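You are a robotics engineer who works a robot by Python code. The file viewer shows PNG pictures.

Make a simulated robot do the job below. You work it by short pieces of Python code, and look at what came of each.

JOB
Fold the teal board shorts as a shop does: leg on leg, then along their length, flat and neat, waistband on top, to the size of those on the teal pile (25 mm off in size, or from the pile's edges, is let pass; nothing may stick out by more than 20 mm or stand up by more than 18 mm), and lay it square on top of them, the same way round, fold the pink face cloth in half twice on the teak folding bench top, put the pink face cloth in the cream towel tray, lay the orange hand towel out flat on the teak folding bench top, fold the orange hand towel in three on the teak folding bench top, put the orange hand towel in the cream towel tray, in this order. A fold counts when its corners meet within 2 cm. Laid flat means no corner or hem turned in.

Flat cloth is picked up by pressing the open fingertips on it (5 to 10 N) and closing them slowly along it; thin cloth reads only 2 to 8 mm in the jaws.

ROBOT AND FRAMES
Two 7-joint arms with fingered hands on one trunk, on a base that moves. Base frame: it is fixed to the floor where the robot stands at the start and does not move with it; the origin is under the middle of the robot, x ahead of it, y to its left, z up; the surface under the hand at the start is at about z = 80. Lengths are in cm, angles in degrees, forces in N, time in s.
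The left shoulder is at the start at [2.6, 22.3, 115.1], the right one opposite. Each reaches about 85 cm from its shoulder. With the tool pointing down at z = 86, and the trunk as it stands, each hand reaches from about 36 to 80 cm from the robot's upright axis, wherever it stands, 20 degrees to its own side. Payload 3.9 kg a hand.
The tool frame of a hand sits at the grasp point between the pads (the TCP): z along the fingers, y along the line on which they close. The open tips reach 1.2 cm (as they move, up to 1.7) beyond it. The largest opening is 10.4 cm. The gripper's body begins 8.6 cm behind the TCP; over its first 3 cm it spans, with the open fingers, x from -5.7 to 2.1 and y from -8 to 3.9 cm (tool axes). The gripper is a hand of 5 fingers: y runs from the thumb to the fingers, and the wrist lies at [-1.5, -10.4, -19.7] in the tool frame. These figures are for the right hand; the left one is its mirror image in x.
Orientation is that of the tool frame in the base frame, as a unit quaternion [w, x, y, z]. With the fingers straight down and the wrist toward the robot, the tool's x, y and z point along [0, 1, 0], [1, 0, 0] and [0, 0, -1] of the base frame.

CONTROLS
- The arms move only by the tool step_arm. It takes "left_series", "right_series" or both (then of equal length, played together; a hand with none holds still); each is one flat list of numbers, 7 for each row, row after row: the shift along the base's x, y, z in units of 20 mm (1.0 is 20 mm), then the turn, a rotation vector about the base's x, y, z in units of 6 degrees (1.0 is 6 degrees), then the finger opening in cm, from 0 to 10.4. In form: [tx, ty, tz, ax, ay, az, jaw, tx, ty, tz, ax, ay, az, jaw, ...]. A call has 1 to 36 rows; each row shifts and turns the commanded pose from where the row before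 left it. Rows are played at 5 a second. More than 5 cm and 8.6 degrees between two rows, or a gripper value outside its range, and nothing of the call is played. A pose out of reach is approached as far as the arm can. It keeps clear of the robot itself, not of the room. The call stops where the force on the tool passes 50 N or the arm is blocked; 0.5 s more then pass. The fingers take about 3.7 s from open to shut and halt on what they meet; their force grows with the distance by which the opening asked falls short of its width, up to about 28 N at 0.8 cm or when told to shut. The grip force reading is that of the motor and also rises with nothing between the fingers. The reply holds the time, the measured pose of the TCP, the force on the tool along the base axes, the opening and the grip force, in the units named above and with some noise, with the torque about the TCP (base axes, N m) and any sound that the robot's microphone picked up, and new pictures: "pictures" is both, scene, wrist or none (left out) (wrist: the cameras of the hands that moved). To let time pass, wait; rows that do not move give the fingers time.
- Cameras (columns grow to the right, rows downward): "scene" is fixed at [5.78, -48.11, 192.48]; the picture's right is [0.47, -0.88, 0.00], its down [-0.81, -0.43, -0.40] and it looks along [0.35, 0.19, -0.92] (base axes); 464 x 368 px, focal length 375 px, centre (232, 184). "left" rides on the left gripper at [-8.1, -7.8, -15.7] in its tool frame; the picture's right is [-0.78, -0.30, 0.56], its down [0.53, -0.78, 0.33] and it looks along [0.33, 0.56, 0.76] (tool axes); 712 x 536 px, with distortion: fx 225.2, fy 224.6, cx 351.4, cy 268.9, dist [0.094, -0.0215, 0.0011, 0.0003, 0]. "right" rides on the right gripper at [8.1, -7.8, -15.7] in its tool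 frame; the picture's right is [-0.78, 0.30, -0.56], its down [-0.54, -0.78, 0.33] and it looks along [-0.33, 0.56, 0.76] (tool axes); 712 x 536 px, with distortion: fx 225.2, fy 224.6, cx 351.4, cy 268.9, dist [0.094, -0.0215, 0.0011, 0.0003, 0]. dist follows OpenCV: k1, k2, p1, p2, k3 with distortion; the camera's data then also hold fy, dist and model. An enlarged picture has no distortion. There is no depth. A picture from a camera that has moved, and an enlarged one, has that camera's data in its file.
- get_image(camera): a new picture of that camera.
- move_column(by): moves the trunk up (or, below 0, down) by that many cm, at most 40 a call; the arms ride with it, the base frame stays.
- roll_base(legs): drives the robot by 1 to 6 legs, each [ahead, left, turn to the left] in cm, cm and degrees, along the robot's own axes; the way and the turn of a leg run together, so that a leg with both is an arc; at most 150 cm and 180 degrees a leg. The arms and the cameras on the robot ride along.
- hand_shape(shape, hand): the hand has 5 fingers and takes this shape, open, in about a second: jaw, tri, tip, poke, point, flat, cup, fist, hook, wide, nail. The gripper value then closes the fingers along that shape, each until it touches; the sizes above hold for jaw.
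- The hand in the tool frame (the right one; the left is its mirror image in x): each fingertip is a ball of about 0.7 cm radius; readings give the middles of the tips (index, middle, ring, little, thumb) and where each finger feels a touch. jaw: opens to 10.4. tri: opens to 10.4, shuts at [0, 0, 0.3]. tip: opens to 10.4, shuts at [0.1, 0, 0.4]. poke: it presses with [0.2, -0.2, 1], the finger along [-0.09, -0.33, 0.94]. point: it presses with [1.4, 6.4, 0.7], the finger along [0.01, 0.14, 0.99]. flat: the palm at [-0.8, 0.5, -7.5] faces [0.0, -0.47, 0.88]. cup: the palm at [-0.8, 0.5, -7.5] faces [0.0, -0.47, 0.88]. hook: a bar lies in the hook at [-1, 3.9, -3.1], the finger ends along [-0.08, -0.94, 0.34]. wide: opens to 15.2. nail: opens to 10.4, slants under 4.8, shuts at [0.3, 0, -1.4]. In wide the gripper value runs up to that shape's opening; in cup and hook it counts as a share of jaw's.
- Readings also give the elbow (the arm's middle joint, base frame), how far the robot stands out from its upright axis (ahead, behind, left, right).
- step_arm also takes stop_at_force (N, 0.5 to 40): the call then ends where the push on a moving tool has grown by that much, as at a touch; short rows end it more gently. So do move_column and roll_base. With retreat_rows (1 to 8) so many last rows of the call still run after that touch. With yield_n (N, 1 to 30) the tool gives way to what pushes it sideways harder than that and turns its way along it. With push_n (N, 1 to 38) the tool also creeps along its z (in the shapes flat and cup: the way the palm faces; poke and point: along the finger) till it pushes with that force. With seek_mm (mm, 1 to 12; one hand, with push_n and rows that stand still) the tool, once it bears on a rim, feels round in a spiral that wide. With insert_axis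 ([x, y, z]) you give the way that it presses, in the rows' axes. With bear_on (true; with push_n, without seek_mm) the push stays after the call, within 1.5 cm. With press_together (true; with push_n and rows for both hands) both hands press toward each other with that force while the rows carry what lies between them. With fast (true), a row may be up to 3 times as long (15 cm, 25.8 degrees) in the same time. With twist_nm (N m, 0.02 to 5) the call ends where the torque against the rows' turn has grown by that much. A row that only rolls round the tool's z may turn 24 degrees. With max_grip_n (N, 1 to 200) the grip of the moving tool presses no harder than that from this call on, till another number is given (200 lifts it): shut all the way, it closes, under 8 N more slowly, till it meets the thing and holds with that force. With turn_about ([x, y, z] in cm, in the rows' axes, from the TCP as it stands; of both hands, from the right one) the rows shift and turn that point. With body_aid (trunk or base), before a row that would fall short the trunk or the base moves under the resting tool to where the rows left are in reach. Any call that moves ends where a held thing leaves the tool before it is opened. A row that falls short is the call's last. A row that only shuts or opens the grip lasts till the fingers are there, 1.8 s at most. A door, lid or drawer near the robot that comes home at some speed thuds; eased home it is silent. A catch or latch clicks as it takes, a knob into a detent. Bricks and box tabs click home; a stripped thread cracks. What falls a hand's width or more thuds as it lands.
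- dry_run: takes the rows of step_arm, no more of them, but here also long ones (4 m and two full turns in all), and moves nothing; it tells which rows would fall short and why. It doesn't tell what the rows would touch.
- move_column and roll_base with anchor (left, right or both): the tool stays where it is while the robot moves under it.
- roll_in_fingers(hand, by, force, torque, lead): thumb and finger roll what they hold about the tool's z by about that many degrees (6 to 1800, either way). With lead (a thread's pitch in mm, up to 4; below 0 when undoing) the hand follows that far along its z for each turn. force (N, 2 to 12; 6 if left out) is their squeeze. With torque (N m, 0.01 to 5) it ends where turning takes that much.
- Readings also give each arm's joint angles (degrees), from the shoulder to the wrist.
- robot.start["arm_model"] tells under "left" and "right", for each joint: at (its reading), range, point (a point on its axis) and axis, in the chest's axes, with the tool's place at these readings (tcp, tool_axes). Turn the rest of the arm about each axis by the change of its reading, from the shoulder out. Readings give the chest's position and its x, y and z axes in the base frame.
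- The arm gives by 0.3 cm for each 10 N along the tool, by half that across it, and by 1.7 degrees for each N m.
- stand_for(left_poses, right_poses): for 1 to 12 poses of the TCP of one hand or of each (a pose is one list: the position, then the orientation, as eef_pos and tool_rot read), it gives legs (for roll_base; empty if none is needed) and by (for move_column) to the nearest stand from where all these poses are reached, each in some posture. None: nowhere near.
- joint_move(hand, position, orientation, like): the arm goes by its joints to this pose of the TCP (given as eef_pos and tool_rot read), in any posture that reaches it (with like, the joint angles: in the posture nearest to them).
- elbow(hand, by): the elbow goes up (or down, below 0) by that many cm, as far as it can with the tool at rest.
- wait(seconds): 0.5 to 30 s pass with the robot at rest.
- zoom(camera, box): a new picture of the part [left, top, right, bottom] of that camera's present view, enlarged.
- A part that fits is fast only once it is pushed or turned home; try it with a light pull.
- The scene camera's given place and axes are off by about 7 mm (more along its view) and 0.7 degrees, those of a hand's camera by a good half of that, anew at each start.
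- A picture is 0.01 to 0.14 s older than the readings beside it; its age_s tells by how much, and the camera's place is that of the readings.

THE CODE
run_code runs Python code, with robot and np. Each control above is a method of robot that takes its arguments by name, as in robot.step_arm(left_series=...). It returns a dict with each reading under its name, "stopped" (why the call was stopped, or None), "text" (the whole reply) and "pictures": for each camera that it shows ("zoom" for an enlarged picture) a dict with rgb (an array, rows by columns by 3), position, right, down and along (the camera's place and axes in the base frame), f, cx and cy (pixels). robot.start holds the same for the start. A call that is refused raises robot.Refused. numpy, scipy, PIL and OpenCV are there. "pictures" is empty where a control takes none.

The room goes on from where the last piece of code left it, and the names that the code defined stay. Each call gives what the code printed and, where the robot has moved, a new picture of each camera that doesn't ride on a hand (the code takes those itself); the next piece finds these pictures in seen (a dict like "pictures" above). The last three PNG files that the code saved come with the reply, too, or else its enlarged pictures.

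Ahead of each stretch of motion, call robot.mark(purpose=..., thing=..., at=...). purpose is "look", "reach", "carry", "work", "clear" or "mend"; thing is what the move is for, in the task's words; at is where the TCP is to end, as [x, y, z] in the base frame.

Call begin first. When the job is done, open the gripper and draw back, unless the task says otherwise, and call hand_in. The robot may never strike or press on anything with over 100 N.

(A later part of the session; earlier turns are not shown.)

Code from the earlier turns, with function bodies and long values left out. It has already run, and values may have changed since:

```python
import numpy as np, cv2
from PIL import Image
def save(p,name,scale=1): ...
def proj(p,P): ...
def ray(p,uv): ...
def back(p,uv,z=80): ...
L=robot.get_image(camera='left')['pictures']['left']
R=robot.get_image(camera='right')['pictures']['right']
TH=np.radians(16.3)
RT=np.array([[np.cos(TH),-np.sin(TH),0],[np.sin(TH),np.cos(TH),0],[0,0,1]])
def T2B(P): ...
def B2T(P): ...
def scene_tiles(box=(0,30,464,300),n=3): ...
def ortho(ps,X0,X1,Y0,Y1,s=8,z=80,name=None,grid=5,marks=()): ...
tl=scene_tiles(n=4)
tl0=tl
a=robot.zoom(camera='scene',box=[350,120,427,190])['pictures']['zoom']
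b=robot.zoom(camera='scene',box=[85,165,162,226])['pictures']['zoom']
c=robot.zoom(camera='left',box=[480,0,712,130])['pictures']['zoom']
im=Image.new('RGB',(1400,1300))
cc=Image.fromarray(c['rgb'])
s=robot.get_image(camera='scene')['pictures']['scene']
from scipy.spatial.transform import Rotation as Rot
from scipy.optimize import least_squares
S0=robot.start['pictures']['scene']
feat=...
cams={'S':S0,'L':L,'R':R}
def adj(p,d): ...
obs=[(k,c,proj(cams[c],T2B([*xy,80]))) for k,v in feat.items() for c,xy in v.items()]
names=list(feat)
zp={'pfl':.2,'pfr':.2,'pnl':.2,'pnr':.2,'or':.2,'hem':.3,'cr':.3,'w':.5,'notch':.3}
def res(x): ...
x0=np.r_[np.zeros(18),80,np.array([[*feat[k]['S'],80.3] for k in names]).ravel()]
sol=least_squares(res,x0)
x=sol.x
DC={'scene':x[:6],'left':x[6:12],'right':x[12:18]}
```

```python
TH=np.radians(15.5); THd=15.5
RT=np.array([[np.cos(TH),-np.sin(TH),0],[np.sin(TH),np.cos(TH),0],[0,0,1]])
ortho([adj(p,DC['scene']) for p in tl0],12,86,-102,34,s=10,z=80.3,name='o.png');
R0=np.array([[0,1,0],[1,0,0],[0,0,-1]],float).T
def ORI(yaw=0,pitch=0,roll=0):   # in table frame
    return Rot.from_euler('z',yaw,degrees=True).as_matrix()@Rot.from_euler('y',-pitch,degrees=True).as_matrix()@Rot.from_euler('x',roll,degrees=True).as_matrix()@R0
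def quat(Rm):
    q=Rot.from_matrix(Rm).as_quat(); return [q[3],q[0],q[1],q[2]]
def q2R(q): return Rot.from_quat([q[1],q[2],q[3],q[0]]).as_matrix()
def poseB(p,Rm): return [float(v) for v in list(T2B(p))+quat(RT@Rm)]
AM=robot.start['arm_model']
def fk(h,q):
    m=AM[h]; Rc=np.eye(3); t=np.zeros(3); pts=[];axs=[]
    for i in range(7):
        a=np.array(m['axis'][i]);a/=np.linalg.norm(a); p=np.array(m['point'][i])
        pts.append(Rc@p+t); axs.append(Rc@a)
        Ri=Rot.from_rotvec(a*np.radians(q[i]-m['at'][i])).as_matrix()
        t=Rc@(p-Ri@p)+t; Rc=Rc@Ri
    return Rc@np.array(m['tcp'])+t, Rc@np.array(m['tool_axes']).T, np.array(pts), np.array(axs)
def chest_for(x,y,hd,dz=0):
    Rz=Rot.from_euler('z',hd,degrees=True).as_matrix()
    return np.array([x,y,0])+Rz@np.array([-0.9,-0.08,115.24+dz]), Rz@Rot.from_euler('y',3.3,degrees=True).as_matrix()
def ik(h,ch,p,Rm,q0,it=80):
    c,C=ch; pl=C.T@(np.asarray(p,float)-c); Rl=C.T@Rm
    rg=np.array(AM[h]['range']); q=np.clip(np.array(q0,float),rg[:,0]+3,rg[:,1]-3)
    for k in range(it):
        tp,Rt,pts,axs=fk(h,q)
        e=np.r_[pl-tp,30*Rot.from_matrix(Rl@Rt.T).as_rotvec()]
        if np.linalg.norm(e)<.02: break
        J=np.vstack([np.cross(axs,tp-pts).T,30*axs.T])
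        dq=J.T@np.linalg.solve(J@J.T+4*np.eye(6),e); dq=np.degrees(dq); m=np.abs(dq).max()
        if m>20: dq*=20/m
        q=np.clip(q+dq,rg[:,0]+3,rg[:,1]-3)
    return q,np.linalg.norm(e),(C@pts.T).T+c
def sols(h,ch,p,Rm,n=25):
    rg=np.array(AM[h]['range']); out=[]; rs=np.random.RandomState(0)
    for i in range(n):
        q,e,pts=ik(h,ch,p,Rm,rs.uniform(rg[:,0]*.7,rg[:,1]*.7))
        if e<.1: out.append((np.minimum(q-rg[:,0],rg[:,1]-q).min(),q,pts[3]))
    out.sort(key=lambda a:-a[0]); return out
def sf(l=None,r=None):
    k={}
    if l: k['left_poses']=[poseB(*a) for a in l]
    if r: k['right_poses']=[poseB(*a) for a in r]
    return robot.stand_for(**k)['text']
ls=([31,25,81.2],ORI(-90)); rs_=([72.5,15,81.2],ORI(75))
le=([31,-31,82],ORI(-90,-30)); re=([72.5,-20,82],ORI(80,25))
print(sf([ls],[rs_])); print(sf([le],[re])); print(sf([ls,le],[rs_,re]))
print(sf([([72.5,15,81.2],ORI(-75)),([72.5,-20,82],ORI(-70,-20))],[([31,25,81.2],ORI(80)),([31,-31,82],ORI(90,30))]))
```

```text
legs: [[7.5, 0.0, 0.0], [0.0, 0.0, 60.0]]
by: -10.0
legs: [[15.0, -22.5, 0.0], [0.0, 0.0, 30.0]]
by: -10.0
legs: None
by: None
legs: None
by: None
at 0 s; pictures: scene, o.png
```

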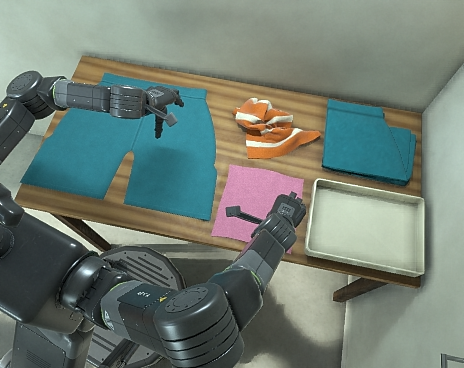

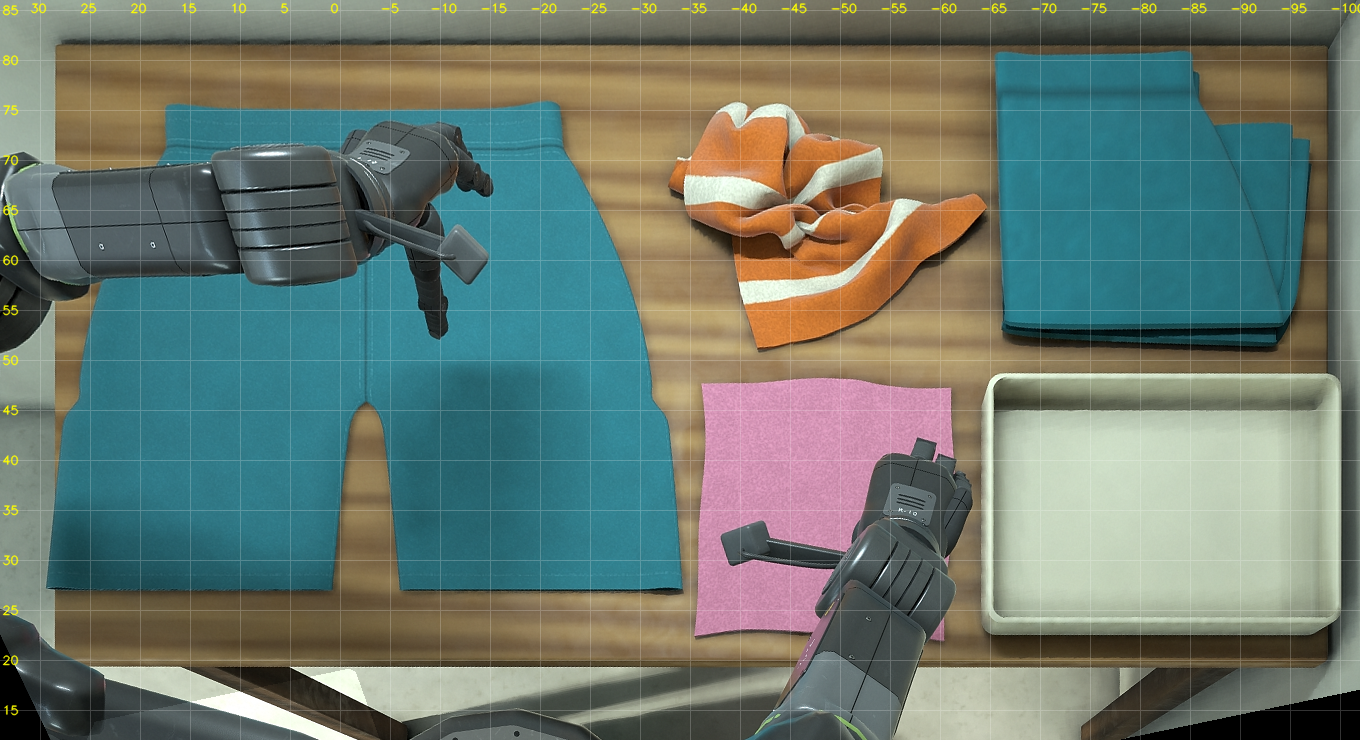

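```python
import time
def rep(h,st,pose,n=12):
    ch=chest_for(*st); s=sols(h,ch,*pose,n=n)
    sh=ch[0]+ch[1]@np.array(AM[h]['point'][1]); w=np.array(pose[0])+pose[1]@np.array([-1.5 if h=='right' else 1.5,-10.4,-19.7])
    print(' ',h,'d=%.1f'%np.linalg.norm(w-sh), [(round(a[0]),a[1].round().astype(int).tolist(),a[2].round().astype(int).tolist()) for a in s[:2]])
t=time.time()
for st in [(3,-2,30,0),(5,-4,35,-5),(5,-4,20,-5)]:
    print(st); rep('left',st,ls); rep('right',st,rs_)
for st in [(5,-25,20,0),(5,-25,20,-5),(5,-22,35,-5),(5,-28,10,-5)]:
    print(st); rep('left',st,le); rep('right',st,re)
print(time.time()-t)
print(robot.dry_run(left_series=[0,0,0,0,0,0,10.4])['text'])
```

```text
(3, -2, 30, 0)
  left d=43.9 [(34, [55, 37, -63, 99, 95, -81, -68], [4, 46, 99]), (25, [47, 33, -51, 99, 88, -90, -67], [4, 43, 95])]
  right d=61.4 [(33, [67, 16, -37, 35, 65, -63, -46], [46, -12, 102]), (32, [67, 16, -37, 34, 65, -63, -46], [46, -12, 102])]
(5, -4, 35, -5)
  left d=43.5 [(31, [63, 37, -66, 100, 102, -84, -67], [4, 45, 97]), (25, [104, 34, -122, 100, -43, 53, 94], [7, 46, 114])]
  right d=57.6 [(46, [62, 26, -36, 56, 62, -69, -30], [50, -16, 96]), (45, [62, 26, -35, 56, 62, -70, -30], [49, -16, 96])]
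(5, -4, 20, -5)
  left d=37.8 [(30, [51, 57, -55, 114, 102, -79, -63], [5, 48, 98]), (30, [44, 54, -45, 114, 99, -85, -62], [5, 47, 95])]
  right d=63.3 []
(5, -25, 20, 0)
  left d=44.7 [(3, [42, -16, -73, 97, -140, 112, 162], [22, -6, 91]), (3, [42, -16, -73, 97, 40, -112, -18], [22, -6, 91])]
  right d=59.3 [(46, [59, 31, -52, 48, 116, -53, -76], [44, -51, 100]), (46, [54, 26, -33, 48, 99, -60, -73], [43, -49, 98])]
(5, -25, 20, -5)
  left d=43.8 [(3, [53, -17, -74, 100, 53, -112, -9], [27, -5, 91]), (3, [53, -17, -74, 100, 53, -112, -9], [27, -5, 91])]
  right d=57.8 [(53, [57, 30, -38, 55, 101, -59, -65], [44, -51, 94]), (52, [56, 29, -35, 55, 98, -61, -65], [43, -50, 94])]
(5, -22, 35, -5)
  left d=48.7 []
  right d=52.8 [(59, [43, 62, -42, 74, -56, 46, 113], [46, -55, 99]), (56, [32, 51, -14, 74, 102, -59, -60], [44, -52, 93])]
(5, -28, 10, -5)
  left d=39.3 [(3, [55, -4, -72, 111, 57, -112, -1], [30, -5, 91])]
  right d=62.0 [(27, [71, 10, -52, 29, 111, -59, -77], [43, -48, 99]), (27, [68, 7, -35, 29, 93, -63, -76], [42, -47, 98])]
1.7992167472839355
every row is in reach
left fingertips at the last pose, as now bent (base frame): [[55.8, -5.9, 102.5], [55.9, -4.2, 102.4], [56.0, -2.5, 102.8], [55.7, -1.0, 104.8], [44.1, -5.3, 102.7]]
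at 0 s; pictures: scene
```

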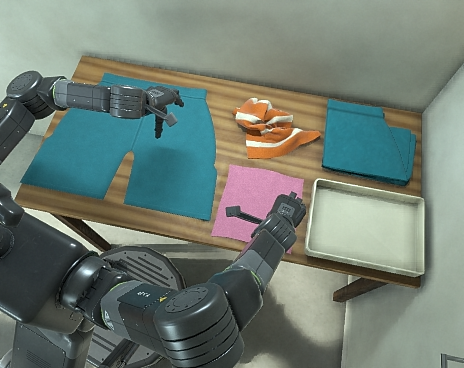

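```python
from scipy.interpolate import PchipInterpolator
from scipy.spatial.transform import Slerp
ST=dict(robot.start)
def upd(r):
    global ST
    for k,v in r.items():
        if k not in('pictures',): ST[k]=v
    return r
def cur(h): return B2T(ST[h+'_eef_pos']), RT.T@q2R(ST[h+'_tool_rot'])
def ypr(Rm):
    y,p,r=Rot.from_matrix(Rm@R0.T).as_euler('ZYX',degrees=True); return np.array([y,-p,r])
def stand():
    x,y,h=ST['robot x, y, heading']; p=B2T([x,y,0]); return np.array([p[0],p[1],h-THd])
def show(r=None):
    if r is not None: print('stopped:',r.get('stopped'))
    print('t',ST['t'],'stand',stand(),'chest z',ST['chest position'][2])
    for h in('left','right'):
        p,Rm=cur(h); print(h,p,'ypr',ypr(Rm).round(1),'w',ST[h+'_grip_width'],'gf',ST[h+'_finger_force'],'F',B2T(ST[h+'_ft_force']).round(1),'elb',B2T(ST[h+'_elbow']).round(0),'q',np.round(ST[h+'_joint angles']).astype(int))
JAW={'left':10.4,'right':10.4}
def mkpath(spec,v=3.5,w=6.5,n=None,ease=True,start=None):
    # spec: {hand:[(pos,R,jaw),...]}, equal counts; table frame
    F={};segs=None
    for h,wps in spec.items():
        p0,Rm0=start[h] if start else cur(h)
        P=[p0];Rs=[Rm0];J=[JAW[h]]
        for a in wps:
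            P.append(P[-1] if a[0] is None else np.array(a[0],float)); Rs.append(Rs[-1] if a[1] is None else a[1]); J.append(J[-1] if len(a)<3 or a[2] is None else a[2])
        P=np.array(P);Rs=Rot.from_matrix(np.array(Rs))
        d=np.maximum(np.linalg.norm(np.diff(P,axis=0),axis=1)/v,np.degrees((Rs[1:]*Rs[:-1].inv()).magnitude())/w)
        segs=d if segs is None else np.maximum(segs,d); F[h]=(P,Rs,np.array(J))
    segs=np.maximum(segs,.3); s=np.r_[0,np.cumsum(segs)]
    N=n or int(np.ceil(s[-1]+(1.5 if ease else 0)))
    while True:
        sp=np.ones(N)
        if ease and N>=4: sp[0]=sp[-1]=.4; sp[1]=sp[-2]=.8
        u=np.clip(np.r_[0,np.cumsum(sp)]/sp.sum()*s[-1],0,s[-1]); out={};ok=True
        for h,(P,Rs,J) in F.items():
            pp=PchipInterpolator(s,P)(u); rr=Slerp(s,Rs)(u); jj=np.interp(u,s,J)
            dp=T2B(np.diff(pp,axis=0)); dr=T2B(np.degrees((rr[1:]*rr[:-1].inv()).as_rotvec()))
            if np.linalg.norm(dp,axis=1).max()>4.9 or np.linalg.norm(dr,axis=1).max()>8.4: ok=False
            out[h]=np.c_[dp/2,dr/6,jj[1:]]
        if ok: return out
        N+=1
def ser(rows): return {h+'_series':[float(x) for x in a.ravel()] for h,a in rows.items()}
def play(rows,**kw):
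    N=len(next(iter(rows.values())));r=None
    for i in range(0,N,36):
        r=upd(robot.step_arm(**ser({h:a[i:i+36] for h,a in rows.items()}),**kw))
        if r['stopped']: break
    for h,a in rows.items(): JAW[h]=float(a[-1,6])
    return r
def spec_of(left,right):
    s={}
    if left: s['left']=left
    if right: s['right']=right
    return s
def move(left=None,right=None,v=3.5,w=6.5,n=None,ease=True,quiet=False,**kw):
    r=play(mkpath(spec_of(left,right),v,w,n,ease),**kw)
    if not quiet: show(r)
    return r
def dry(left=None,right=None,at=None,v=4.5,w=8):
    spec=spec_of(left,right)
    if at is not None:
        c=stand(); Rz=Rot.from_euler('z',c[2]-at[2],degrees=True).as_matrix(); dz=at[3] if len(at)>3 else 0
        spec={h:[(Rz@(np.array(a[0],float)-[at[0],at[1],dz])+[c[0],c[1],0],Rz@a[1]) for a in wps] for h,wps in spec.items()}
    rows=mkpath(spec,v,w,ease=False); N=len(next(iter(rows.values())))
    if N>36:
        k=int(np.ceil(N/36)); new={}
        for h,a in rows.items():
            o=[]
            for i in range(0,N,k):
                b=a[i:i+k]; rr=Rot.identity()
                for row in b: rr=Rot.from_rotvec(np.radians(row[3:6]*6))*rr
                o.append(np.r_[b[:,:3].sum(0),np.degrees(rr.as_rotvec())/6,b[-1,6]])
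            new[h]=np.array(o)
        rows=new
    t=robot.dry_run(**ser(rows))['text']
    print('rows',len(next(iter(rows.values()))),'\n'.join(l for l in t.split('\n') if 'fingertips at' not in l))
def leg_to(x,y,hd):
    c=stand(); a=np.radians(c[2]); d=np.array([x-c[0],y-c[1]]); d=np.array([[np.cos(a),np.sin(a)],[-np.sin(a),np.cos(a)]])@d
    t=np.radians(hd-c[2])
    if abs(t)>1e-4:
        V=np.array([[np.sin(t),-(1-np.cos(t))],[1-np.cos(t),np.sin(t)]])/t; d=np.linalg.solve(V,d)
    return [float(d[0]),float(d[1]),float(hd-c[2])]
def mark(purpose,thing,at): robot.mark(purpose=purpose,thing=thing,at=[float(v) for v in T2B(at)])
show()
A=(3,-3,40)
dry(left=[([36,25,92],ORI(-25)),([31,25,85],ORI(-90)),([31,25,81],ORI(-90)),([31,15,97],ORI(-90,10)),([31,0,102],ORI(-90,10))],
    right=[([66,2,92],ORI(60)),([72,14.5,85],ORI(80)),([72,14.5,81],ORI(80)),([72,8,90],ORI(80,5)),([72,-1,93],ORI(80,10))],at=A)
```

```text
t 0.0 stand [ -0.37  -0.03 -15.6 ] chest z 115.24
left [ 46.83 -18.56 102.74] ypr [-15.4  -0.1   0.2] w 10.37 gf 0.0 F [0. 0. 0.] elb [ 41.  14. 113.] q [  88    7  -70   94   48 -103   75]
right [ 24.65 -53.02  99.95] ypr [-15.7  -0.    0.2] w 10.37 gf 0.2 F [0. 0. 0.] elb [ -6. -43. 140.] q [  1 143 -32 121 -26   8 159]
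rows 31 right hand would fall short: row 19, 20, 21 (row 19: joint 1, 2 at its end (1 is at the shoulder); short by 0.8 cm and 1.0 degrees; another posture of the arm reaches the last pose; with body_aid the robot looks for a place from which the rows are in reach)
at 0 s; pictures: scene
```

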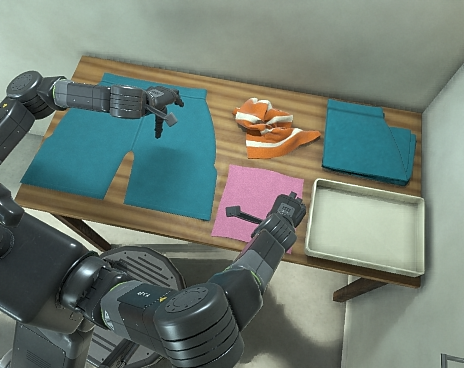

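```python
def rep2(h,st,pose,n=40):
    ch=chest_for(*st); s=sols(h,ch,*pose,n=n)
    for sg in(-1,1):
        print(' ',h,sg,[(round(a[0]),a[1].round().astype(int).tolist(),a[2].round().astype(int).tolist()) for a in s if a[1][5]*sg>0][:2])
print('start');rep2('right',(3,-3,40,0),([72,14.5,81],ORI(80)));rep2('left',(3,-3,40,0),([31,25,81],ORI(-90)))
print('end');rep2('right',(3,-25,20,0),([72,-17,83],ORI(80,20)));rep2('left',(3,-25,20,0),([31,-29,83],ORI(-90,-15)))
print('nominal');rep2('right',(0,0,0,0),([48,-12,81],ORI(0)));rep2('left',(0,0,0,0),([48,12,81],ORI(0)))
print('nominal p45');rep2('right',(0,0,0,0),([52,-12,84],ORI(0,40)));rep2('left',(0,0,0,0),([52,12,84],ORI(0,40)))
print('high');rep2('right',(0,0,0,0),([52,-12,112],ORI(0,30)));rep2('left',(0,0,0,0),([52,12,112],ORI(0,30)))
def jpath(h,st,q0,q1,n=10):
    c,C=chest_for(*st)
    for u in np.linspace(0,1,n+1):
        tp,Rt,pts,_=fk(h,np.array(q0)*(1-u)+np.array(q1)*u); print((C@tp+c).round(0),ypr(C@Rt).round(0),(C@pts[3]+c).round(0))
```

```text
start
  right -1 [(50, [58, 34, -38, 52, 72, -64, -41], [49, -16, 100]), (50, [69, 40, -68, 52, 95, -52, -40], [51, -18, 105])]
  right 1 [(34, [88, 40, -113, 52, -47, 38, 131], [52, -16, 112]), (17, [89, -6, 115, 52, 117, 69, 80], [43, 4, 112])]
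  left -1 [(44, [75, 28, -89, 88, 110, -71, -77], [4, 45, 106]), (42, [72, 28, -86, 88, 108, -73, -77], [4, 44, 104])]
  left 1 [(16, [102, 18, -131, 88, -29, 48, 81], [9, 43, 119]), (10, [106, 15, -137, 88, -20, 46, 75], [10, 42, 121])]
end
  right -1 [(37, [62, 20, -36, 39, 93, -61, -70], [43, -45, 100]), (37, [67, 25, -59, 39, 115, -53, -73], [44, -47, 103])]
  right 1 [(37, [59, 14, -16, 39, -106, 68, 109], [42, -43, 99]), (37, [81, 27, -105, 39, -17, 44, 93], [45, -47, 108])]
  left -1 [(15, [103, -8, -117, 105, 93, -38, -1], [30, 2, 120]), (15, [43, -5, -67, 105, 50, -100, -22], [20, 0, 91])]
  left 1 [(11, [47, -4, -69, 105, -127, 97, 161], [21, 1, 92]), (3, [60, -1, -81, 105, -117, 85, 169], [25, 4, 97])]
nominal
  right -1 [(32, [70, 40, -89, 112, 31, -75, 81], [27, -42, 105]), (31, [49, 36, -63, 112, 24, -84, 64], [23, -40, 97])]
  right 1 [(21, [100, 32, -126, 112, -142, 59, -75], [32, -38, 117]), (6, [47, 35, -61, 112, -158, 84, -118], [23, -40, 96])]
  left -1 [(32, [70, 40, -89, 112, 31, -76, 80], [27, 42, 105]), (31, [49, 36, -63, 112, 23, -84, 64], [23, 40, 96])]
  left 1 [(20, [100, 32, -127, 112, -141, 59, -75], [32, 38, 117]), (6, [47, 35, -61, 112, -158, 85, -118], [23, 40, 96])]
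nominal p45
  right -1 [(29, [4, 7, -22, 115, -29, -43, 34], [5, -25, 83]), (29, [19, 28, -45, 115, -33, -58, 65], [12, -36, 87])]
  right 1 [(17, [24, 32, -53, 115, 147, 62, -109], [14, -38, 89]), (16, [7, 14, -28, 115, 148, 47, -136], [7, -29, 83])]
  left -1 [(29, [4, 6, -22, 115, -30, -43, 34], [5, 25, 82]), (29, [19, 28, -46, 115, -34, -58, 65], [12, 36, 87])]
  left 1 [(17, [24, 32, -53, 115, 147, 62, -109], [14, 38, 89]), (16, [7, 13, -28, 115, 148, 48, -136], [7, 29, 83])]
high
  right -1 [(14, [74, 32, -49, 125, 24, -101, 58], [30, -38, 107]), (12, [71, 30, -45, 125, 22, -103, 54], [30, -37, 105])]
  right 1 [(19, [94, 42, -73, 125, -145, 91, -105], [29, -43, 116]), (11, [78, 35, -54, 125, -153, 99, -118], [30, -40, 109])]
  left -1 [(13, [74, 32, -49, 125, 23, -102, 57], [30, 38, 107]), (12, [71, 29, -45, 125, 21, -103, 54], [31, 37, 105])]
  left 1 [(18, [94, 41, -72, 125, -146, 92, -105], [29, 42, 116]), (11, [79, 35, -55, 125, -153, 99, -118], [30, 40, 109])]
at 0 s; pictures: none, as the robot has not moved
```

```python
q,e,pts=ik('right',chest_for(3,-3,40),[68,9,93],ORI(78),[69,40,-68,52,95,-52,-40]);print(q,e,pts[3])
jpath('right',(3,-3,40),ST['right_joint angles'],q)
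qR=q
print(leg_to(3,-3,40))
dry(left=[([36,25,92],ORI(-25)),([31,25,85],ORI(-90)),([31,25,81],ORI(-90)),([31,15,97],ORI(-90,10)),([31,0,102],ORI(-90,10))],at=A)
```

```text
[ 75.99  58.04 -68.28  80.88  91.99 -60.11 -20.02] 0.019334761355994746 [ 50.8  -26.84 110.27]
[ 61. -12. 100.] [40.  0. -0.] [ 35. -32. 141.]
[ 66. -13. 103.] [38. 14.  0.] [ 35. -37. 137.]
[ 71. -15. 104.] [33. 24. -1.] [ 35. -40. 133.]
[ 75. -17. 104.] [27. 30. -1.] [ 36. -43. 129.]
[ 78. -19. 102.] [22. 31. -2.] [ 37. -44. 124.]
[ 79. -19.  99.] [20. 27. -3.] [ 39. -44. 120.]
[ 79. -16.  95.] [22. 21. -4.] [ 42. -42. 116.]
[ 78. -12.  92.] [29. 13. -4.] [ 44. -40. 113.]
[76. -5. 90.] [41.  6. -3.] [ 47. -36. 111.]
[72.  2. 91.] [58.  1. -1.] [ 49. -32. 110.]
[68.  9. 93.] [78.  0. -0.] [ 51. -27. 110.]
[2.776246360501281, -3.759603561102265, 55.6]
rows 31 every row is in reach
at 0 s; pictures: scene
```

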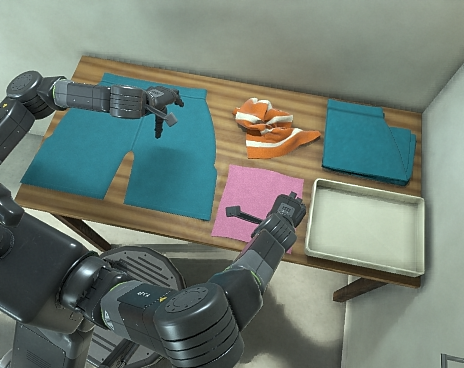

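```python
c=stand(); Rz=Rot.from_euler('z',c[2]-40,degrees=True).as_matrix()
pp=Rz@(np.array([66,9,96])-[3,-3,0])+[c[0],c[1],0]; Rm=Rz@ORI(76)
q,e,pts=ik('right',chest_for(*c),pp,Rm,[65,45,-55,70,85,-62,-25]);print(pp,q,e,pts[3])
jpath('right',c,ST['right_joint angles'],q,6)
mark('reach','teal board shorts',[66,9,96])
pb=poseB(pp,Rm)
r=upd(robot.joint_move(hand='right',position=pb[:3],orientation=pb[3:],like=[float(v) for v in q])); show(r)
r=upd(robot.roll_base(legs=[leg_to(3,-3,40)])); show(r); print(r['text'])
```

```text
[ 45.12 -45.23  96.  ] [ 68.97  57.35 -53.31  87.47  83.77 -68.61 -12.31] 0.001361591362447562 [  6.55 -52.73 108.44]
[ 25. -53. 100.] [-16.   0.  -0.] [ -6. -43. 141.]
[ 29. -60. 105.] [-19.  22.  -0.] [-12. -47. 135.]
[ 30. -67. 106.] [-28.  34.  -2.] [-14. -51. 127.]
[ 32. -70. 102.] [-35.  31.  -3.] [-13. -53. 120.]
[ 35. -67.  97.] [-31.  19.  -5.] [ -9. -55. 113.]
[ 41. -58.  94.] [-12.   6.  -3.] [ -2. -54. 109.]
[ 45. -45.  96.] [20.  0. -0.] [  7. -53. 108.]
stopped: None
t 4.9 stand [ -0.37  -0.03 -15.6 ] chest z 115.23
left [ 46.86 -18.56 102.72] ypr [-15.4  -0.2   0.2] w 10.37 gf 0.1 F [ 0.1 -0.4  0.2] elb [ 41.  14. 113.] q [  88    7  -70   94   48 -103   75]
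right [ 45.1  -45.25  96.02] ypr [20.5 -0.1 -0.1] w 10.37 gf 0.1 F [ 0.1  0.2 -0.2] elb [  7. -53. 108.] q [ 68  57 -52  88  83 -70 -12]
stopped: None
t 7.7 stand [ 3.6  -2.86 39.7 ] chest z 115.23
left [ 45.43  24.86 102.72] ypr [39.7 -0.2  0.2] w 10.37 gf 0.1 F [ 0.4 -0.   0.2] elb [ 15.  39. 113.] q [  88    7  -70   94   48 -103   75]
right [66.31  8.16 96.02] ypr [75.6 -0.1  0. ] w 10.37 gf 0.1 F [0.1 0.2 0. ] elb [ 50. -28. 108.] q [ 68  57 -52  88  83 -70 -12]
t: 7.7
left_eef_pos: [37.13, 36.1, 102.72]
left_tool_rot: [-0.002, 0.299, 0.954, -0.001]
left_ft_force: [0.4, 0.1, 0.2]
left_wrist_torque: [-0.03, 0.07, 0.01]
left_grip_width: 10.37
left_finger_force: 0.1
left_shape: jaw
left_fingertips: [[-0.66, 5.84, 0.29], [1.09, 5.9, 0.37], [2.8, 6.04, 0.03], [4.32, 5.74, -1.96], [-0.02, -5.94, 0.13]]
left_joint angles: [88.0, 7.3, -70.3, 94.5, 48.1, -102.9, 74.7]
left_elbow: [4.1, 41.1, 112.7]
right_eef_pos: [61.72, 25.58, 96.02]
right_tool_rot: [0.0, -0.01, 1.0, -0.001]
right_ft_force: [0.1, 0.2, 0.0]
right_wrist_torque: [-0.03, 0.01, 0.01]
right_grip_width: 10.37
right_finger_force: 0.1
right_shape: jaw
right_fingertips: [[0.57, 5.75, 0.28], [-1.1, 5.97, 0.39], [-2.85, 5.94, 0.03], [-4.26, 5.68, -1.85], [0.0, -5.9, 0.19]]
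right_joint angles: [68.2, 57.3, -51.7, 88.3, 82.9, -69.8, -11.8]
right_elbow: [55.9, -13.2, 108.1]
trunk travel left (down, up): [-26.7, 12.4]
robot x, y, heading: [4.23, -1.79, 55.2]
stands out: [64.0, 38.0, 31.0, 57.0]
chest position: [3.59, -2.98, 115.23]
chest axes: [[0.5709, 0.8189, -0.0589], [-0.8203, 0.572, 0.0019], [0.0352, 0.0472, 0.9983]]
at 8 s; pictures: scene
```

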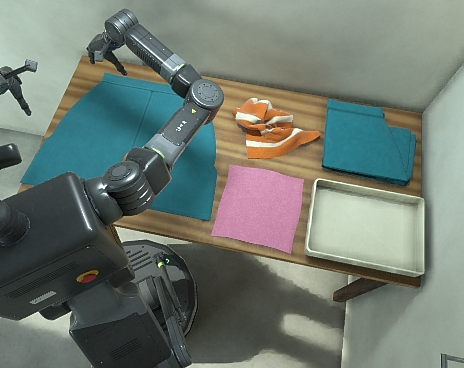

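```python
def cam(h):
    return adj(robot.get_image(camera=h)['pictures'][h],DC[h])
def tiles(box=(0,30,464,300),n=4): return [adj(p,DC['scene']) for p in scene_tiles(box,n)]
def tips(h):
    p,Rm=cur(h); return p+np.array(ST[h+'_fingertips'])@Rm.T
def hcat(names,out):
    ims=[Image.open(n) for n in names]; W=sum(i.width for i in ims);H=max(i.height for i in ims)
    im=Image.new('RGB',(W,H));x=0
    for i in ims: im.paste(i,(x,0));x+=i.width
    im.save(out)
import os; os.makedirs('/tmp/w',exist_ok=True)
L1=cam('left');R1=cam('right')
mark('reach','teal board shorts',[31,25,84])
r=move(left=[([37,25,92],ORI(-30),7),([31,25.2,84.5],ORI(-90),4.5)],right=[([69,11.5,90],ORI(80),7),([72,14.5,84.5],ORI(85),4.5)],w=7.5)
print(ST['left_fingertips'],ST['right_fingertips'])
L2=cam('left');R2=cam('right')
ortho(L2,15,60,-5,40,s=15,z=80.3,name='/tmp/w/a.png',marks=tips('left'));ortho(R2,45,90,-10,35,s=15,z=80.3,name='/tmp/w/b.png',marks=tips('right'));hcat(['/tmp/w/a.png','/tmp/w/b.png'],'o.png')
save(L2,'/tmp/w/a.png');save(R2,'/tmp/w/b.png');hcat(['/tmp/w/a.png','/tmp/w/b.png'],'h.png')
```

```text
stopped: None
t 12.6 stand [ 3.59 -2.85 39.7 ] chest z 115.32
left [30.93 25.21 84.57] ypr [-89.8   0.2  -0.1] w 4.54 gf 0.0 F [ 0.5  0.3 -0.2] elb [  3.  44. 103.] q [ 68  29 -74  92 103 -82 -72]
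right [71.96 14.46 84.52] ypr [84.9  0.1 -0.1] w 4.54 gf 0.1 F [0.2 0.5 0.4] elb [ 51. -17. 104.] q [ 66  38 -53  53  86 -63 -43]
[[-0.63, 2.98, 0.39], [1.07, 2.91, 0.47], [2.64, 3.11, -0.01], [4.36, 3.24, -1.23], [-0.03, -3.02, 0.27]] [[0.61, 2.88, 0.36], [-1.02, 3.04, 0.41], [-2.7, 3.02, 0.09], [-4.3, 3.16, -1.23], [0.0, -3.03, 0.3]]
at 13 s; pictures: scene, a.png, b.png, h.png
```

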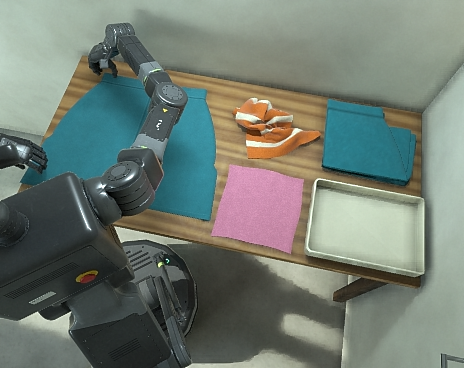

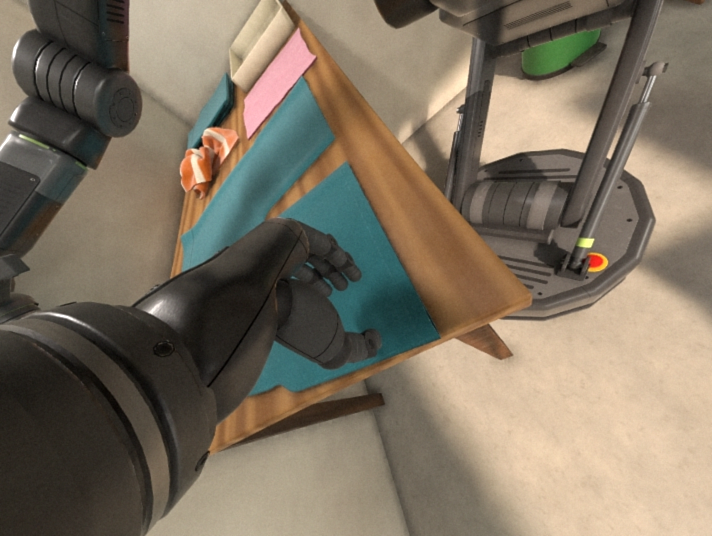

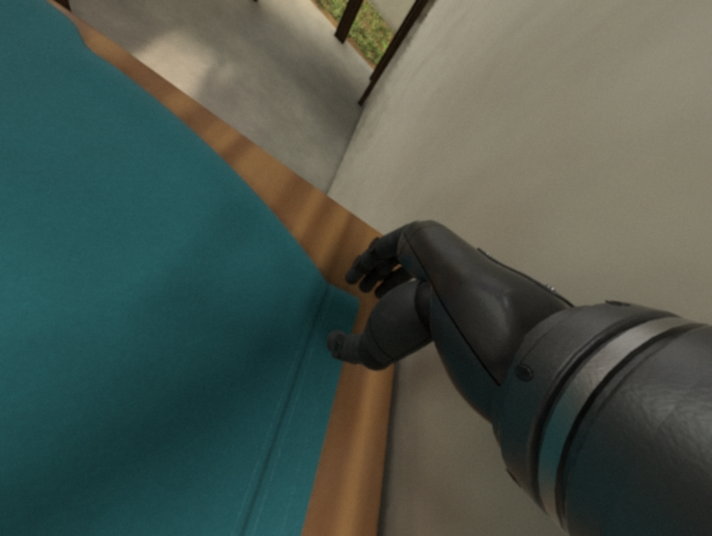

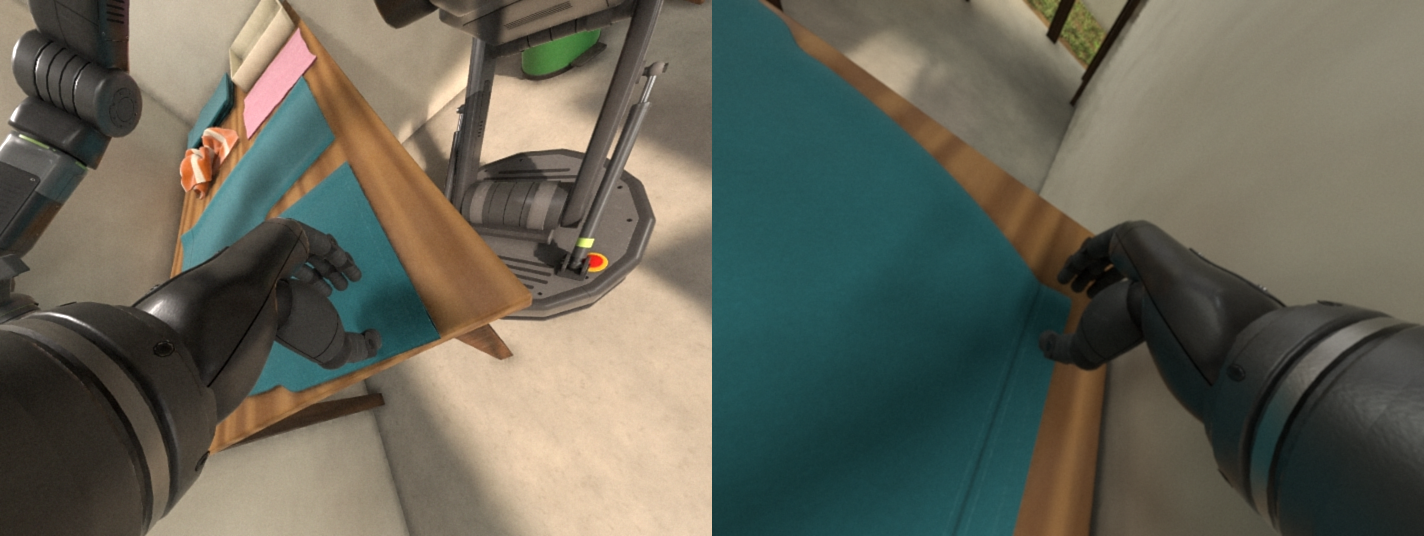

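```python
_ortho=ortho
def oimg(ps,X0,X1,Y0,Y1,s=15,z=80.3,grid=5,marks=()):
    import io
    class B(io.BytesIO): name='x.png'
    b=B(); _ortho(ps,X0,X1,Y0,Y1,s,z,b,grid,marks); b.seek(0); return Image.open(b).convert('RGB')
def pim(p,scale=1):
    im=Image.fromarray(np.asarray(p['rgb']).astype(np.uint8))
    return im if scale==1 else im.resize((int(im.width*scale),int(im.height*scale)),Image.LANCZOS)
def hcat(ims,out):
    W=sum(i.width for i in ims);H=max(i.height for i in ims); im=Image.new('RGB',(W,H));x=0
    for i in ims: im.paste(i,(x,0));x+=i.width
    im.save(out)
def zcam(h,P,half=90):
    p=robot.get_image(camera=h)['pictures'][h]; u,v=proj(p,T2B(P)); H,W=p['rgb'].shape[:2]
    a=half;b=half*H/W; u=np.clip(u,a,W-a);v=np.clip(v,b,H-b)
    return adj(robot.zoom(camera=h,box=[int(u-a),int(v-b),int(u+a),int(v+b)])['pictures']['zoom'],DC[h])
print('green',B2T(back(L2,[[530,78],[600,55],[565,72]],0)),'leg',B2T(back(L2,[[510,355],[500,358]],0)))
hcat([oimg(L2,15,60,-5,40,marks=tips('left')),oimg(R2,45,90,-10,35,marks=tips('right'))],'o.png')
hcat([oimg(L2,12,86,-70,34,s=7),oimg(R1,12,86,-50,34,s=7)],'o2.png')
```

```text
green [[-49.42 -72.82   0.  ]
 [-65.35 -58.51   0.  ]
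 [-56.08 -62.58   0.  ]] leg [[23.61 26.9   0.  ]
 [26.77 26.73  0.  ]]
at 13 s; pictures: o.png, o2.png
```

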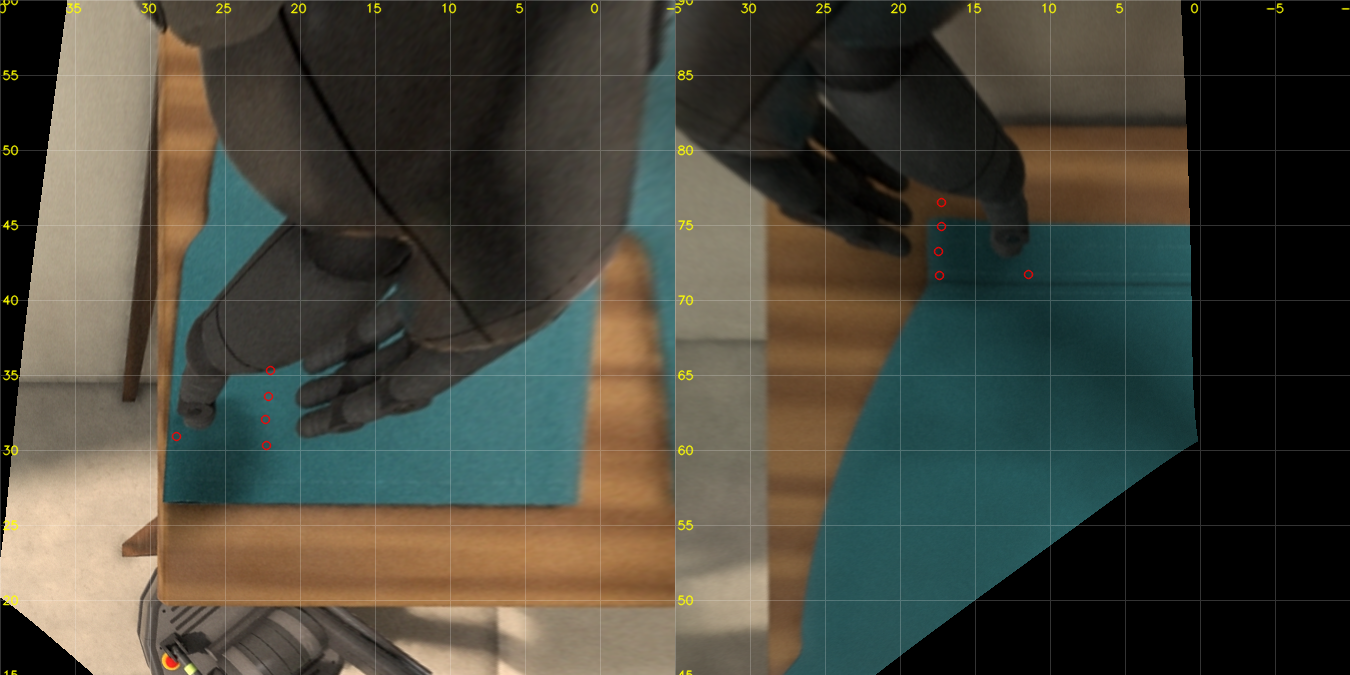

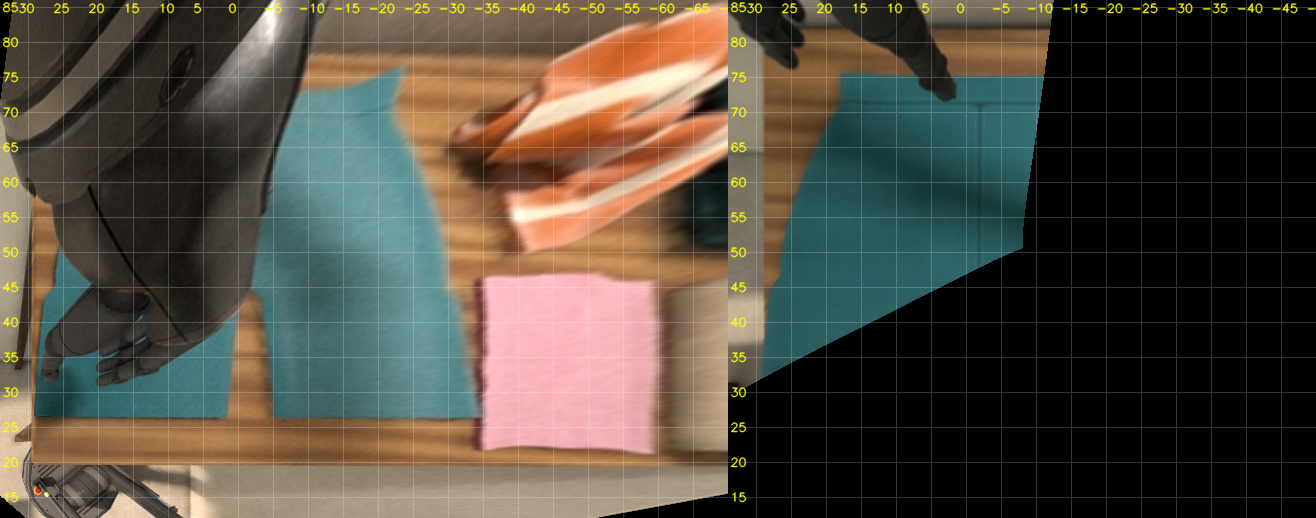

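```python
def still(hands,jaws,**kw):
    rows={h:np.array([[0,0,0,0,0,0,j] for j in jaws],float) for h in hands}
    return play(rows,**kw)
r=move(left=[([30.3,25.2,82.0],ORI(-90))],right=[([72.3,14.6,82.0],ORI(85))],n=3,quiet=True)
r=still(['left','right'],[4.5]*4,push_n=7); show(r); print(r['text'][-600:])
r=still(['left','right'],list(np.linspace(4.1,0,11))+[0,0],push_n=7); show(r); print(r['text'])
hcat([pim(zcam('left',cur('left')[0],100)),pim(zcam('right',cur('right')[0],100))],'h.png')
```

```text
stopped: None
t 14.6 stand [ 3.6  -2.86 39.7 ] chest z 115.35
left [30.21 25.2  81.21] ypr [-90.3   0.2   0.4] w 4.54 gf 0.1 F [0.5 0.8 5.5] elb [  2.  44. 101.] q [ 64  29 -75  91 101 -79 -75]
right [72.31 14.66 81.42] ypr [84.8  0.2 -0.2] w 4.54 gf 0.0 F [0.7 0.  5.9] elb [ 50. -16. 103.] q [ 65  35 -52  48  86 -61 -47]
w
right_fingertips: [[0.61, 2.88, 0.36], [-1.04, 2.87, 0.46], [-2.7, 3.02, 0.09], [-4.3, 3.16, -1.23], [0.0, -3.03, 0.3]]
right_joint angles: [64.7, 34.9, -52.0, 47.5, 85.6, -61.0, -47.4]
right_elbow: [52.5, -2.1, 103.0]
left joints allow a turn about the tool's z of: [120.0, -150.0]
right joints allow a turn about the tool's z of: [140.0, -20.0]
trunk travel left (down, up): [-26.7, 12.4]
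robot x, y, heading: [4.23, -1.79, 55.2]
stands out: [71.0, 38.0, 44.0, 48.0]
chest position: [3.38, -3.0, 115.35]
chest axes: [[0.5716, 0.8186, -0.0568], [-0.8199, 0.5725, 0.0005], [0.0329, 0.0463, 0.9984]]
stopped: None
t 20.0 stand [ 3.6  -2.86 39.7 ] chest z 115.33
left [30.27 25.18 81.21] ypr [-90.3   0.    0.3] w 0.74 gf 28.1 F [-0.4 -0.3  7.5] elb [  2.  44. 101.] q [ 64  29 -75  91 101 -80 -75]
right [72.36 14.69 81.35] ypr [84.8  0.2  0.1] w 0.93 gf 27.9 F [1.  0.2 7.3] elb [ 50. -16. 103.] q [ 65  34 -52  46  86 -61 -48]
t: 20.0
left_eef_pos: [22.44, 32.35, 81.21]
left_tool_rot: [0.0, 0.991, 0.132, 0.003]
left_ft_force: [-0.3, -0.4, 7.5]
left_mean force: [1.24, -0.27, 6.95]
left_wrist_torque: [-0.13, 0.08, -0.08]
left_grip_width: 0.74
left_finger_force: 28.1
left_shape: jaw
left_fingertips: [[-0.4, 1.2, 0.37], [1.11, 1.02, 0.24], [2.7, 0.71, 0.0], [4.15, 0.82, -1.17], [0.01, -0.32, -0.02]]
left_joint angles: [64.5, 28.9, -74.6, 90.7, 100.6, -79.5, -74.9]
left_elbow: [-9.3, 42.6, 101.4]
right_eef_pos: [65.8, 33.49, 81.35]
right_tool_rot: [-0.001, -0.09, 0.996, 0.002]
right_ft_force: [0.9, 0.5, 7.3]
right_mean force: [-0.53, 0.11, 6.86]
right_wrist_torque: [0.05, 0.04, -0.01]
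right_grip_width: 0.93
right_finger_force: 27.9
right_shape: jaw
right_fingertips: [[0.59, 1.16, 0.34], [-1.06, 1.21, 0.28], [-2.59, 0.75, 0.1], [-4.32, 0.96, -1.18], [0.24, -0.39, -0.04]]
right_joint angles: [64.9, 34.4, -51.8, 46.4, 85.8, -61.4, -47.9]
right_elbow: [52.4, -1.8, 103.0]
left joints allow a turn about the tool's z of: [120.0, -150.0]
right joints allow a turn about the tool's z of: [140.0, -20.0]
trunk travel left (down, up): [-26.7, 12.4]
robot x, y, heading: [4.23, -1.79, 55.2]
stands out: [71.0, 38.0, 44.0, 47.0]
chest position: [3.38, -3.04, 115.33]
chest axes: [[0.5715, 0.8186, -0.0567], [-0.8199, 0.5725, 0.0007], [0.033, 0.0461, 0.9984]]
at 20 s; pictures: scene, h.png
```

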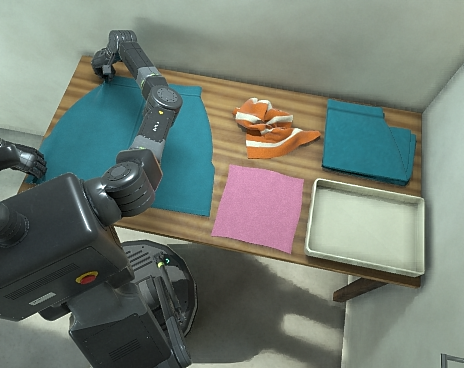

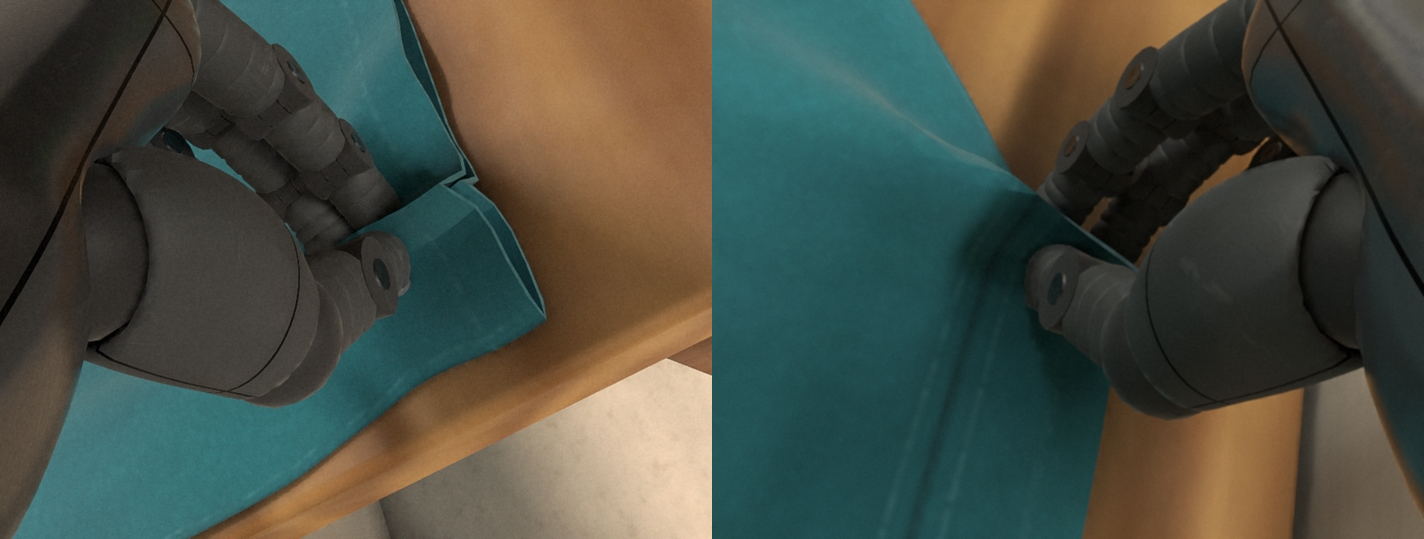

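```python
tl=tiles((0,40,260,240))
L3=cam('left');R3=cam('right')
hcat([oimg(tl,15,85,-40,35,s=12),oimg(L3,15,45,10,35,s=20,marks=tips('left'))],'o.png')
hcat([oimg(R3,55,85,-5,30,s=20,marks=tips('right')),pim(L3)],'o2.png')
```

```text
at 20 s; pictures: o.png, o2.png
```

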